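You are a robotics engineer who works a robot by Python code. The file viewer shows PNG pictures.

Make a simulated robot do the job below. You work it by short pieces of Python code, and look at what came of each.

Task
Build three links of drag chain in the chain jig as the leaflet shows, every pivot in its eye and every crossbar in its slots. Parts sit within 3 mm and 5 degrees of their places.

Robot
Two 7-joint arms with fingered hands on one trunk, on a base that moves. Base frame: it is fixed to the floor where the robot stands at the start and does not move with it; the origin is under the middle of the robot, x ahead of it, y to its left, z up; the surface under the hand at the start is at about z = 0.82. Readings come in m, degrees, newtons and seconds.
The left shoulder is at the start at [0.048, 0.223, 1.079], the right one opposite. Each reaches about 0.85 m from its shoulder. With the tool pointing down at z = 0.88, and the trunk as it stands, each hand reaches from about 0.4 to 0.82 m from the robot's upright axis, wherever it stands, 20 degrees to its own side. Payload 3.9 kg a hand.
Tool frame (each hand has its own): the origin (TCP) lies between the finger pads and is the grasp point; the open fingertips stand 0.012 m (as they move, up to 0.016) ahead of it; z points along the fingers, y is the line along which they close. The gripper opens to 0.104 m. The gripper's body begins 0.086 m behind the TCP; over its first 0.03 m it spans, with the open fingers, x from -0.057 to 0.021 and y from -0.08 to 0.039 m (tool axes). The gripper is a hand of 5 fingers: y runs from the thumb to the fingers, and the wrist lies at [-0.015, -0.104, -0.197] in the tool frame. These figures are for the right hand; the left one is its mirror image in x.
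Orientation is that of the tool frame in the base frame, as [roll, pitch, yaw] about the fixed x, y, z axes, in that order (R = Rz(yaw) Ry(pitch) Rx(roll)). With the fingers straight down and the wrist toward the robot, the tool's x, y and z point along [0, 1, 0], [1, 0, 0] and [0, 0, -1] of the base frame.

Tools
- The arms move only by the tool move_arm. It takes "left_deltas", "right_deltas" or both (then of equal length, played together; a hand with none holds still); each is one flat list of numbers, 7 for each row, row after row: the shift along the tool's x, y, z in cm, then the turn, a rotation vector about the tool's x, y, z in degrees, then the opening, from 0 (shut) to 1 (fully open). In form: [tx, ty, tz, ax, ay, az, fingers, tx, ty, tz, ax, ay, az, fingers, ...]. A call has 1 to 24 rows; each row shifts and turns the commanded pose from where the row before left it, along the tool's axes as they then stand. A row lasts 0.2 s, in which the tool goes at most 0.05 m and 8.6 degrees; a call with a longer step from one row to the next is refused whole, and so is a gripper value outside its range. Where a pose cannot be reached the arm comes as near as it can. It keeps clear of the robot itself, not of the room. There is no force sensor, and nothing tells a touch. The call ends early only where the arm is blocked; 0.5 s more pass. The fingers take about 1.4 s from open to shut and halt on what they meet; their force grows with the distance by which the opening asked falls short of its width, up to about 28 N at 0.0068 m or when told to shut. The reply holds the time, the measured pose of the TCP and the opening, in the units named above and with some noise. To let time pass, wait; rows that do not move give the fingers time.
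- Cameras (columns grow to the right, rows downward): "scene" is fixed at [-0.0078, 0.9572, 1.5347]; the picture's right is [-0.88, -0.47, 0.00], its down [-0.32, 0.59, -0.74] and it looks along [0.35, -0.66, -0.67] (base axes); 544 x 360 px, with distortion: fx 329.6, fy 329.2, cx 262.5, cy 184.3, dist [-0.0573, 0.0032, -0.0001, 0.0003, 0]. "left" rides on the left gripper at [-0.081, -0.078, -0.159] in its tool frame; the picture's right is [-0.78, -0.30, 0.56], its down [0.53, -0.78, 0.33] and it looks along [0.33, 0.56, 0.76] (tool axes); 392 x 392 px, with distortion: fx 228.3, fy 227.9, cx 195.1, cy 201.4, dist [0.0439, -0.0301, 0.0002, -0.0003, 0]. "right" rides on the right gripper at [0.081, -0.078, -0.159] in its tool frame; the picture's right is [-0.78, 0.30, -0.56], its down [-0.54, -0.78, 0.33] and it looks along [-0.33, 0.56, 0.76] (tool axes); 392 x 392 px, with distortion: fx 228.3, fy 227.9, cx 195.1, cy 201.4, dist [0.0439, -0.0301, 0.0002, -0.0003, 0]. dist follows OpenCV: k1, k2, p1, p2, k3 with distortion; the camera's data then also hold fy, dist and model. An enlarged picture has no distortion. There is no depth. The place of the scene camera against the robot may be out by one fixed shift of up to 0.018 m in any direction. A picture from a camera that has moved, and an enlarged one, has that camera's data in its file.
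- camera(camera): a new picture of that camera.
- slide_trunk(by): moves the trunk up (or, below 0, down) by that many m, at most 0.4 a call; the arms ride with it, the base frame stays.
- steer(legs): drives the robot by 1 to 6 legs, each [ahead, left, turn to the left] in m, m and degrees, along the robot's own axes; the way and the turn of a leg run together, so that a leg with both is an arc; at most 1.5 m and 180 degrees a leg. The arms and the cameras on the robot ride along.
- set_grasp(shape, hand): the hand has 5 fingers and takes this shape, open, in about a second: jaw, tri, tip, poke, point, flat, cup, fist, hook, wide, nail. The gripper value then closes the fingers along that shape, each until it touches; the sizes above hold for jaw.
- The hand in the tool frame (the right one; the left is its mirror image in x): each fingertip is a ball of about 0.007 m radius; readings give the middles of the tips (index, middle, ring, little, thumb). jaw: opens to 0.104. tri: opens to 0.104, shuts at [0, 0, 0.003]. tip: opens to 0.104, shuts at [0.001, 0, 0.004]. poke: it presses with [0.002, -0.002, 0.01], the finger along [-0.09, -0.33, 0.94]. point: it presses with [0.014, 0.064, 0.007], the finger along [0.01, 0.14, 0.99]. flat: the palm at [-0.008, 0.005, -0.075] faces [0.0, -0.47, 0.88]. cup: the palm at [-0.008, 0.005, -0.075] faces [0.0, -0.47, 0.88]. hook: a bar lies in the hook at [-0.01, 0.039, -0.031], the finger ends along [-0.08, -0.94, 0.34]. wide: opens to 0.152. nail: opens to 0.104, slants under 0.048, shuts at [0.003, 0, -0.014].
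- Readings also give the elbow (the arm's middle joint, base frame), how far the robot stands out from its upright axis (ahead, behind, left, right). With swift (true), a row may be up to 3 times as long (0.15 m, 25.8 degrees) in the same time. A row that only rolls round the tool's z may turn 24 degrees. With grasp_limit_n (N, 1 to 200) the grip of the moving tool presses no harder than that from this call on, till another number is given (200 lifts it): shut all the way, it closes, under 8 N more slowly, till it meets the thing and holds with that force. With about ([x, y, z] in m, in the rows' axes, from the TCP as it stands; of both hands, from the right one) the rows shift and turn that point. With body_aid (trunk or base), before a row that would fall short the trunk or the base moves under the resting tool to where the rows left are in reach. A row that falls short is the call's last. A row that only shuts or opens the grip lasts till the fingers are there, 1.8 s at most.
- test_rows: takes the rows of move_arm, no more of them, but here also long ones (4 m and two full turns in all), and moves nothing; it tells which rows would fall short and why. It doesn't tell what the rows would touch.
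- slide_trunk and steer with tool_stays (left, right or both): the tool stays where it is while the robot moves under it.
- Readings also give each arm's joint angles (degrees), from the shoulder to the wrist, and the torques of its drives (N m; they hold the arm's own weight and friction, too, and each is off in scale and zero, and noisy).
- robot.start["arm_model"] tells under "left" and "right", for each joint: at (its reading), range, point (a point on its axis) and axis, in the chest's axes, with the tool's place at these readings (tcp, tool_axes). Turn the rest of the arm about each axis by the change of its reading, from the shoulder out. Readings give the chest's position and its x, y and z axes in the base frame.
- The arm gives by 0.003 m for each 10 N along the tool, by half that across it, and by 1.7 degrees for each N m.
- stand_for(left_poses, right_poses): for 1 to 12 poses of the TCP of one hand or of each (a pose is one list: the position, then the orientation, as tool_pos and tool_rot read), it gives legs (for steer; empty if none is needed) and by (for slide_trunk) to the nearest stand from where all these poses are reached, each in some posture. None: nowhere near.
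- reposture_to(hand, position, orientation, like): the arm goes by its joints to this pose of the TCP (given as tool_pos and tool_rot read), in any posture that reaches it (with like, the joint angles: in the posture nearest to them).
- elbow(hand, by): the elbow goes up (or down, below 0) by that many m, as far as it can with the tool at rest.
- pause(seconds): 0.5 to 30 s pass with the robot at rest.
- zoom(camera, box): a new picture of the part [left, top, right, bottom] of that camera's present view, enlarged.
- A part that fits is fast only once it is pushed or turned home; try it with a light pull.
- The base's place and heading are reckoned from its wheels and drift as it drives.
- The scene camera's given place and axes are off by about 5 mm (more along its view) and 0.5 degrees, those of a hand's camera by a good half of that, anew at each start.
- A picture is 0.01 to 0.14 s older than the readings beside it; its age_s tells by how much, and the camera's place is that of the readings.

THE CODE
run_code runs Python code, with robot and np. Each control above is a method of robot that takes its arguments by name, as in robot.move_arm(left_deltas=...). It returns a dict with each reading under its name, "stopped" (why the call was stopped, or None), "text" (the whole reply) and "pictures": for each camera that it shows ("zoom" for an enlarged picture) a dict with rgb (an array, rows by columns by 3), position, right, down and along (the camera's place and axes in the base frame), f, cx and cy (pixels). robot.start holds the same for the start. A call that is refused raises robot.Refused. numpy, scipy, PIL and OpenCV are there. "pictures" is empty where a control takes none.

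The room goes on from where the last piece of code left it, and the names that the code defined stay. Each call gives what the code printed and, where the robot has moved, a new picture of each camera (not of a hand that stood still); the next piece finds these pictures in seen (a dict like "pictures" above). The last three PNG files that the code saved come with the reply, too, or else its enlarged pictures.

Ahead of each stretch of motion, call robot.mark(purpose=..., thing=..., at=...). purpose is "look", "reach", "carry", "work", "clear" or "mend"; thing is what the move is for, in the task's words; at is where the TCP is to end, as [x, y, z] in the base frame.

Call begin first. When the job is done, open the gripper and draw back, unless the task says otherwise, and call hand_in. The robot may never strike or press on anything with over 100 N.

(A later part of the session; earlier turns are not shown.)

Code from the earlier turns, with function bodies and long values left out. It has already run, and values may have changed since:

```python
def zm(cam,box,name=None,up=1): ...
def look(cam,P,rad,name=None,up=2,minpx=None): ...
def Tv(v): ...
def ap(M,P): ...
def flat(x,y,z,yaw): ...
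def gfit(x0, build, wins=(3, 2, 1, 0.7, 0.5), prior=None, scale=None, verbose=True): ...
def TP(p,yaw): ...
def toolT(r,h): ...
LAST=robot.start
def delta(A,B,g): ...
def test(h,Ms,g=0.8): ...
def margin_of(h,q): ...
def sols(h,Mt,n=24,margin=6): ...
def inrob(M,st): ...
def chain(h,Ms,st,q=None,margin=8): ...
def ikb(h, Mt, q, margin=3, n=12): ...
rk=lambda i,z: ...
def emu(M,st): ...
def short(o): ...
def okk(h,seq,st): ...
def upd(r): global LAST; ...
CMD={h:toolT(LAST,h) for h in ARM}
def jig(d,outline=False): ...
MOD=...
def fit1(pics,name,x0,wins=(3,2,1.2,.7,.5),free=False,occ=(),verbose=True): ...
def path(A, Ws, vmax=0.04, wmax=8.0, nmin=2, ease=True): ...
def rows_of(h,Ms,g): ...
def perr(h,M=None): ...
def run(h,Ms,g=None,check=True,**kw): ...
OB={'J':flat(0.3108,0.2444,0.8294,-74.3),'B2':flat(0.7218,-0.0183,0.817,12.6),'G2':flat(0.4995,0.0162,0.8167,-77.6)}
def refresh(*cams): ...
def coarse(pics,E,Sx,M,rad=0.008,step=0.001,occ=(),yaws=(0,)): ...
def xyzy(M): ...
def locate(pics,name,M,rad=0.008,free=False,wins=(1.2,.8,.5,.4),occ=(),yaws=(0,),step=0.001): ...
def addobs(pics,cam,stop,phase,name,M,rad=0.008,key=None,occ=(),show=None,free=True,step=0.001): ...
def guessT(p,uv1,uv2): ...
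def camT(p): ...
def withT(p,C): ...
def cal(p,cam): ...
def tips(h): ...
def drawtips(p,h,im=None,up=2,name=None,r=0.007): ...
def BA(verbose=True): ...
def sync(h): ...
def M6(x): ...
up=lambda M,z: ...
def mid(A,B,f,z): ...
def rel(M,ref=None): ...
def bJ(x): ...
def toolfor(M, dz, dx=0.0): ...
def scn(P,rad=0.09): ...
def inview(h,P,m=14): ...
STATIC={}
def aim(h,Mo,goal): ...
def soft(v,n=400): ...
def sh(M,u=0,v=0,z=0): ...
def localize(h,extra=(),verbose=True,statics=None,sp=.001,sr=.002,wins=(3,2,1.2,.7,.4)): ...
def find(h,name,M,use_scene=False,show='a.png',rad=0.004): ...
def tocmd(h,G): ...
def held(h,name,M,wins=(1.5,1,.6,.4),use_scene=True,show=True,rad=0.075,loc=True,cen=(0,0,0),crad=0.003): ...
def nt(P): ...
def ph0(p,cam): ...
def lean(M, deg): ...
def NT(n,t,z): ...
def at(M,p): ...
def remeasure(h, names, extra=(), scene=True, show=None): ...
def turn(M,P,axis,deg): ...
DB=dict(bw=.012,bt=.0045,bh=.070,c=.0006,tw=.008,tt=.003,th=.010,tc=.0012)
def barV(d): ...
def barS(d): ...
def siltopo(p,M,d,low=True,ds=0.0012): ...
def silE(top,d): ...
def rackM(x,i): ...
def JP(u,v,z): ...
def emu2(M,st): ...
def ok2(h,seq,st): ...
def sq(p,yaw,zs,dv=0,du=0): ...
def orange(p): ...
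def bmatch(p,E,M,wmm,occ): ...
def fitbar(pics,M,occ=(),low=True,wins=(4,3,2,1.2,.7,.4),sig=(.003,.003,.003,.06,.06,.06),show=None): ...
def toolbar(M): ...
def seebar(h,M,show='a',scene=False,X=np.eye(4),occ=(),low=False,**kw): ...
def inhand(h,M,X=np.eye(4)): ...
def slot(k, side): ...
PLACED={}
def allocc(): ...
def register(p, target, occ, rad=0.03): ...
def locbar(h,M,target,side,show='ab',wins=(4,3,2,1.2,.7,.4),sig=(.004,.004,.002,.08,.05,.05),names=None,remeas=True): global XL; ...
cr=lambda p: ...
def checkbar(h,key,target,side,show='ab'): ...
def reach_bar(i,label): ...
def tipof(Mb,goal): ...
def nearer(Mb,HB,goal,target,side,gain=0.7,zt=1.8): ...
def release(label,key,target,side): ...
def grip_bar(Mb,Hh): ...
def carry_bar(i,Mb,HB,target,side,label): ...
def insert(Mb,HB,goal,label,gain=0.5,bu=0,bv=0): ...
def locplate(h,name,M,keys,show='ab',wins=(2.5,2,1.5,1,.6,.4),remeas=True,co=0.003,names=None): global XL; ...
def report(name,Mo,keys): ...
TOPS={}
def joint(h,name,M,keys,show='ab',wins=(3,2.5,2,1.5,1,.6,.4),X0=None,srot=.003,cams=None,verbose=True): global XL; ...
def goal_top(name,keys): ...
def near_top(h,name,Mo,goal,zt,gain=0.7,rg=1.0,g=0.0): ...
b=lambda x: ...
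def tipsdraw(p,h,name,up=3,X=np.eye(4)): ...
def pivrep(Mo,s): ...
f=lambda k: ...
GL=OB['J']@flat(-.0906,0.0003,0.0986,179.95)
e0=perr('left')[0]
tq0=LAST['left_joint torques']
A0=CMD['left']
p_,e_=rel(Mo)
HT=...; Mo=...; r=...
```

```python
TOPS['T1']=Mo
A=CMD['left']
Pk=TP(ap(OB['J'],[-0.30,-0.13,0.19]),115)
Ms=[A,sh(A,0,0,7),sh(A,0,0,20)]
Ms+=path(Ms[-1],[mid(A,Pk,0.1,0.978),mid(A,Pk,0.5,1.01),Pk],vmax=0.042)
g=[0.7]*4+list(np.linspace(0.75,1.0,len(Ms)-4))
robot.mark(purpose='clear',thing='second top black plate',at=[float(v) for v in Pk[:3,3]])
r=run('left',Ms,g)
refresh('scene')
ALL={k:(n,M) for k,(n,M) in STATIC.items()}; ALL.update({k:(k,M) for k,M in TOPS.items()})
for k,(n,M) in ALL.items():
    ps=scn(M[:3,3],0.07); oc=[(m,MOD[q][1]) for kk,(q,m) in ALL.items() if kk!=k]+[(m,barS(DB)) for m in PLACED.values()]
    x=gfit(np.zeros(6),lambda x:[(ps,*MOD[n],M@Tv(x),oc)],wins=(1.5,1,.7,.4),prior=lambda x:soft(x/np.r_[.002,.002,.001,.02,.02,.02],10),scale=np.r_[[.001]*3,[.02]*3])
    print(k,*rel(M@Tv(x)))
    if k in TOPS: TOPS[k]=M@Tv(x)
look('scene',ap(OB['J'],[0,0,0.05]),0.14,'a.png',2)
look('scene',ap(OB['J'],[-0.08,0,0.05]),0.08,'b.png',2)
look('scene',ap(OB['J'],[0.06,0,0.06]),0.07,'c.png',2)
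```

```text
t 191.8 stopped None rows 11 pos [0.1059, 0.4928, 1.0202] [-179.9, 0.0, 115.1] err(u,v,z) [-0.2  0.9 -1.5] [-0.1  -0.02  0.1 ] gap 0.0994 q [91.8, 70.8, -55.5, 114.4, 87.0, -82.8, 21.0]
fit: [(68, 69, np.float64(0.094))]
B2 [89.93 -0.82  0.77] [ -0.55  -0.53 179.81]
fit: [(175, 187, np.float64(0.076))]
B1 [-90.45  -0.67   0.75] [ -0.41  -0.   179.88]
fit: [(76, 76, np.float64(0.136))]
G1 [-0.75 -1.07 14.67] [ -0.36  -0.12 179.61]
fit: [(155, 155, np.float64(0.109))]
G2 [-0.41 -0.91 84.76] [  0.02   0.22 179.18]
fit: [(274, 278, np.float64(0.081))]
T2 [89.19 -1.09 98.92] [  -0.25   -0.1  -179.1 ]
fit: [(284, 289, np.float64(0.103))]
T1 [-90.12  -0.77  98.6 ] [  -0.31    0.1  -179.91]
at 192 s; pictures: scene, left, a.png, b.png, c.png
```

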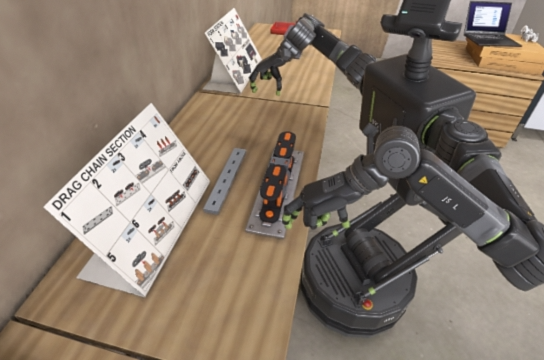

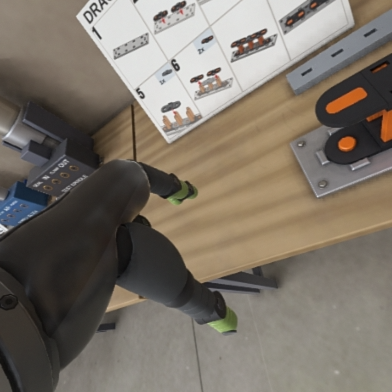

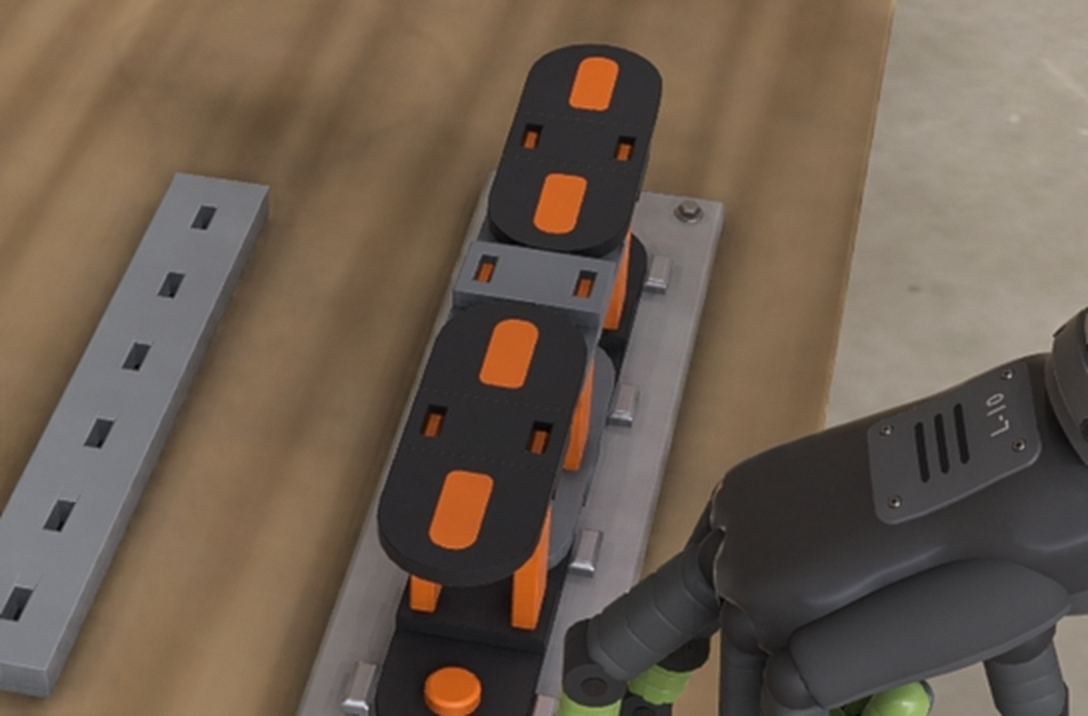

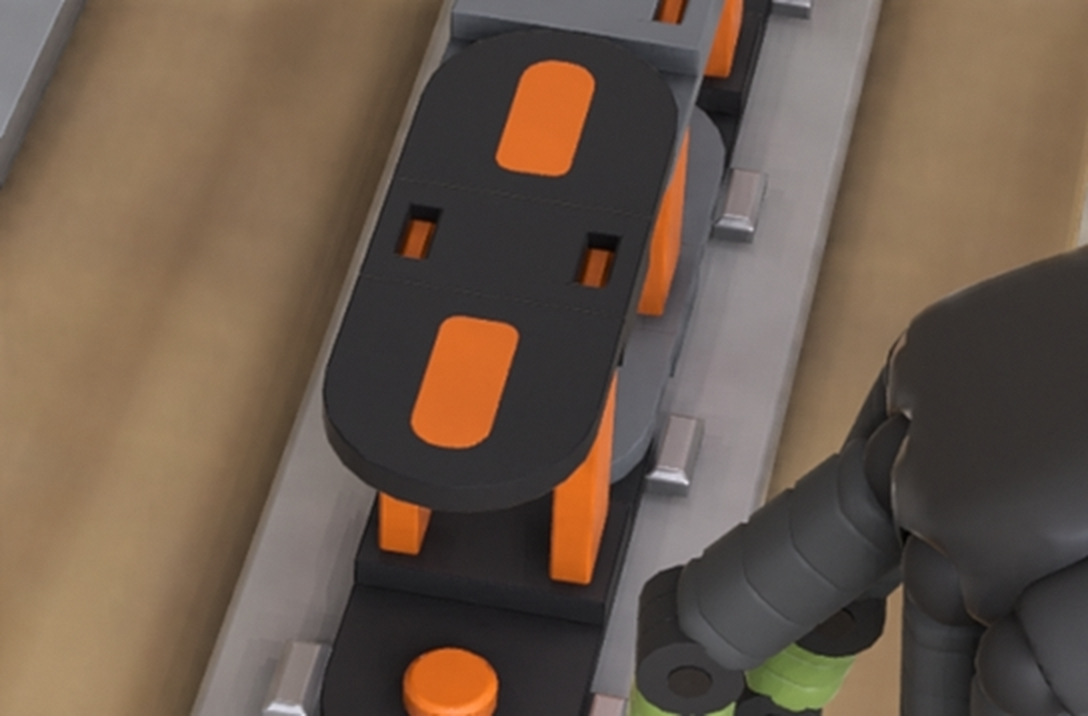

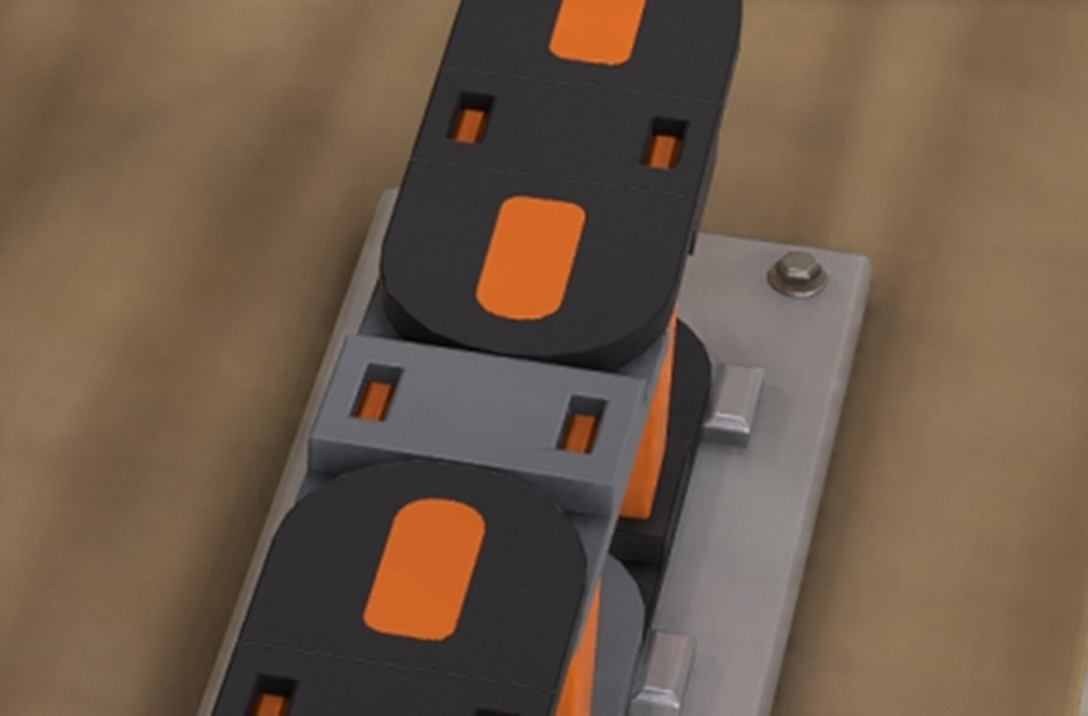

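```python
zm('left',[215,0,345,80],'a.png',2.4)
zm('left',[285,50,392,200],'b.png',2.2)
zm('scene',[0,0,544,360],'c.png',2)
```

```text
at 192 s; pictures: a.png, b.png, c.png
```

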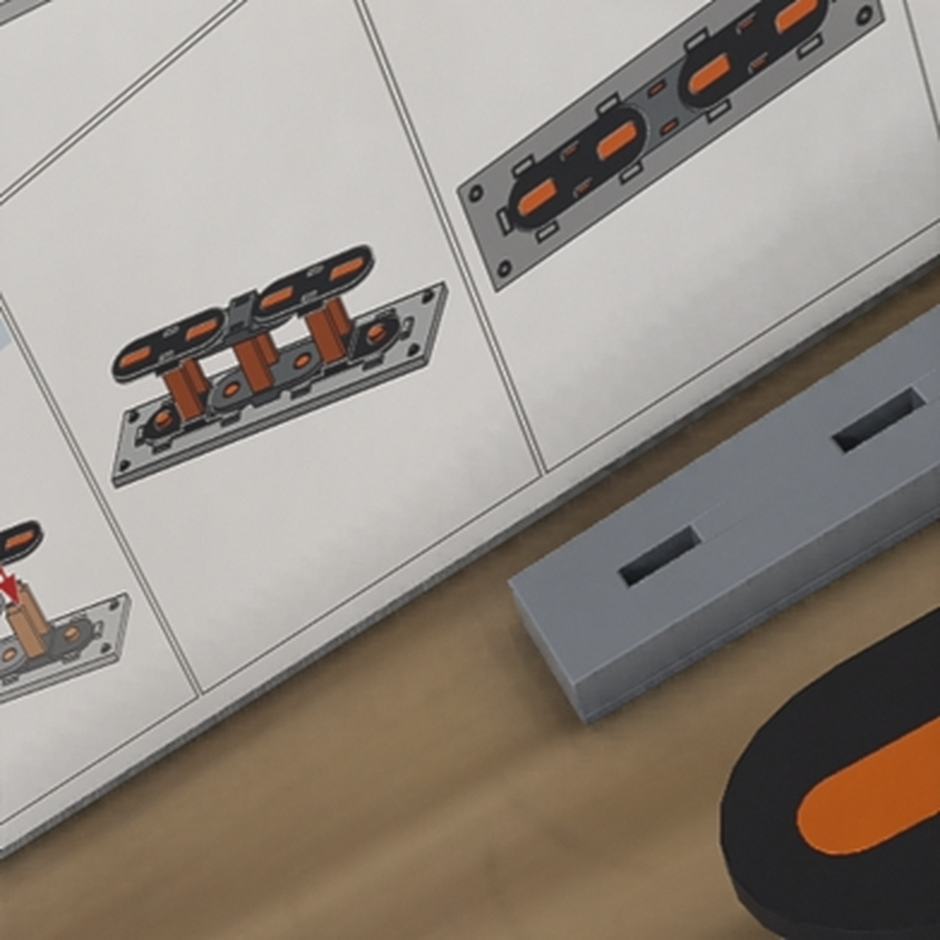

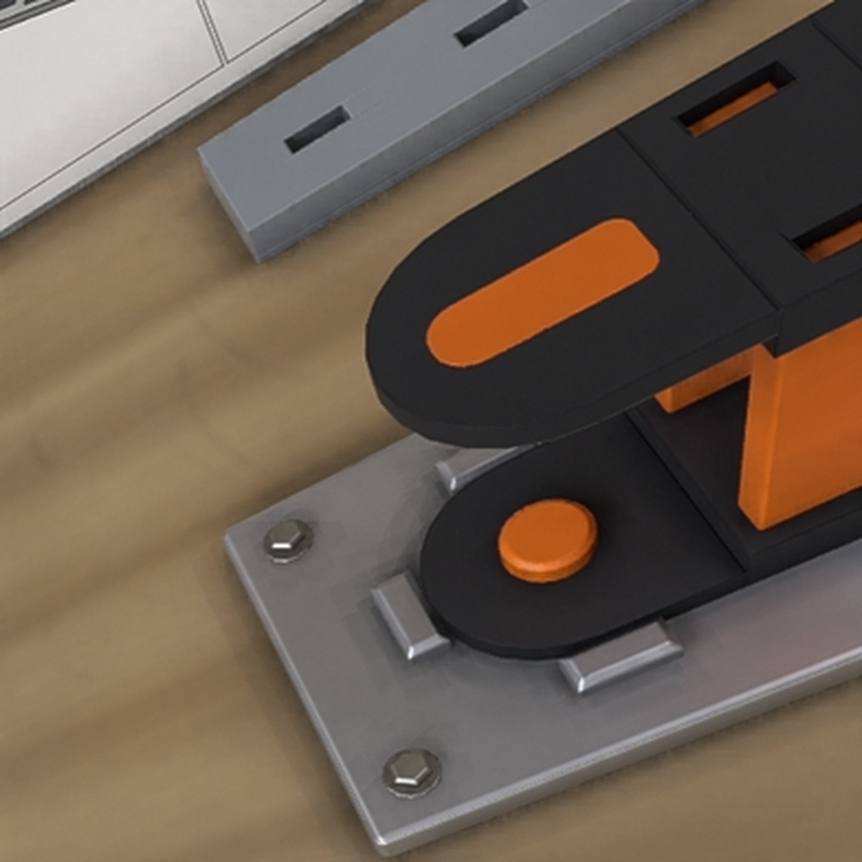

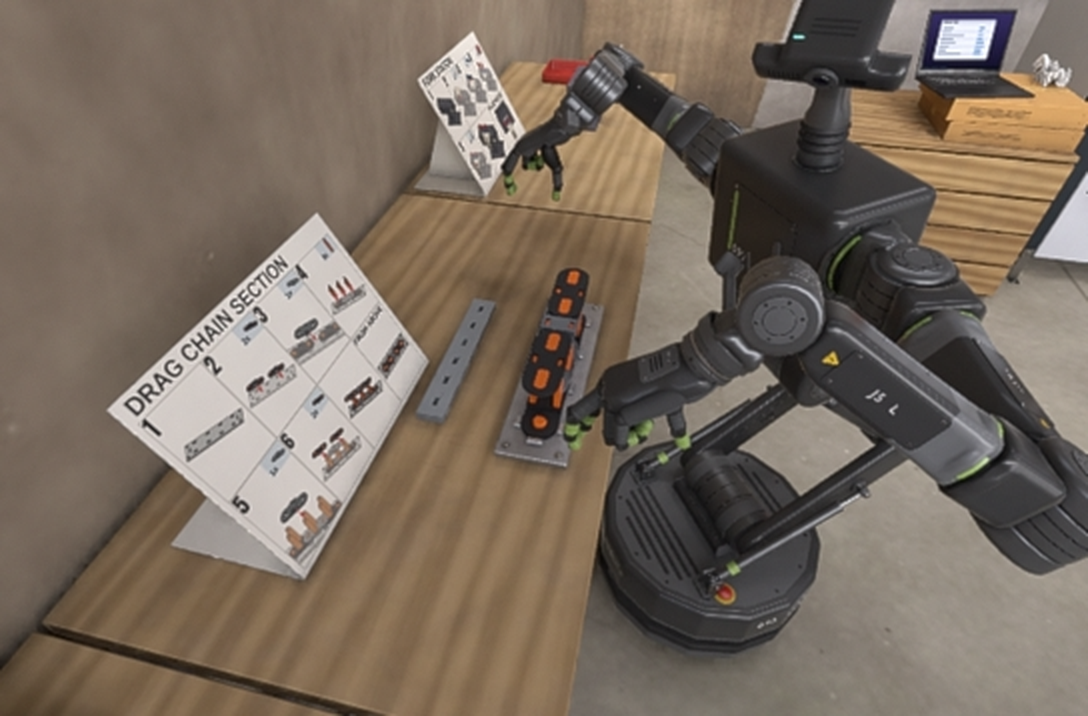

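Request:
hand_in()

```text
Handed in.
```

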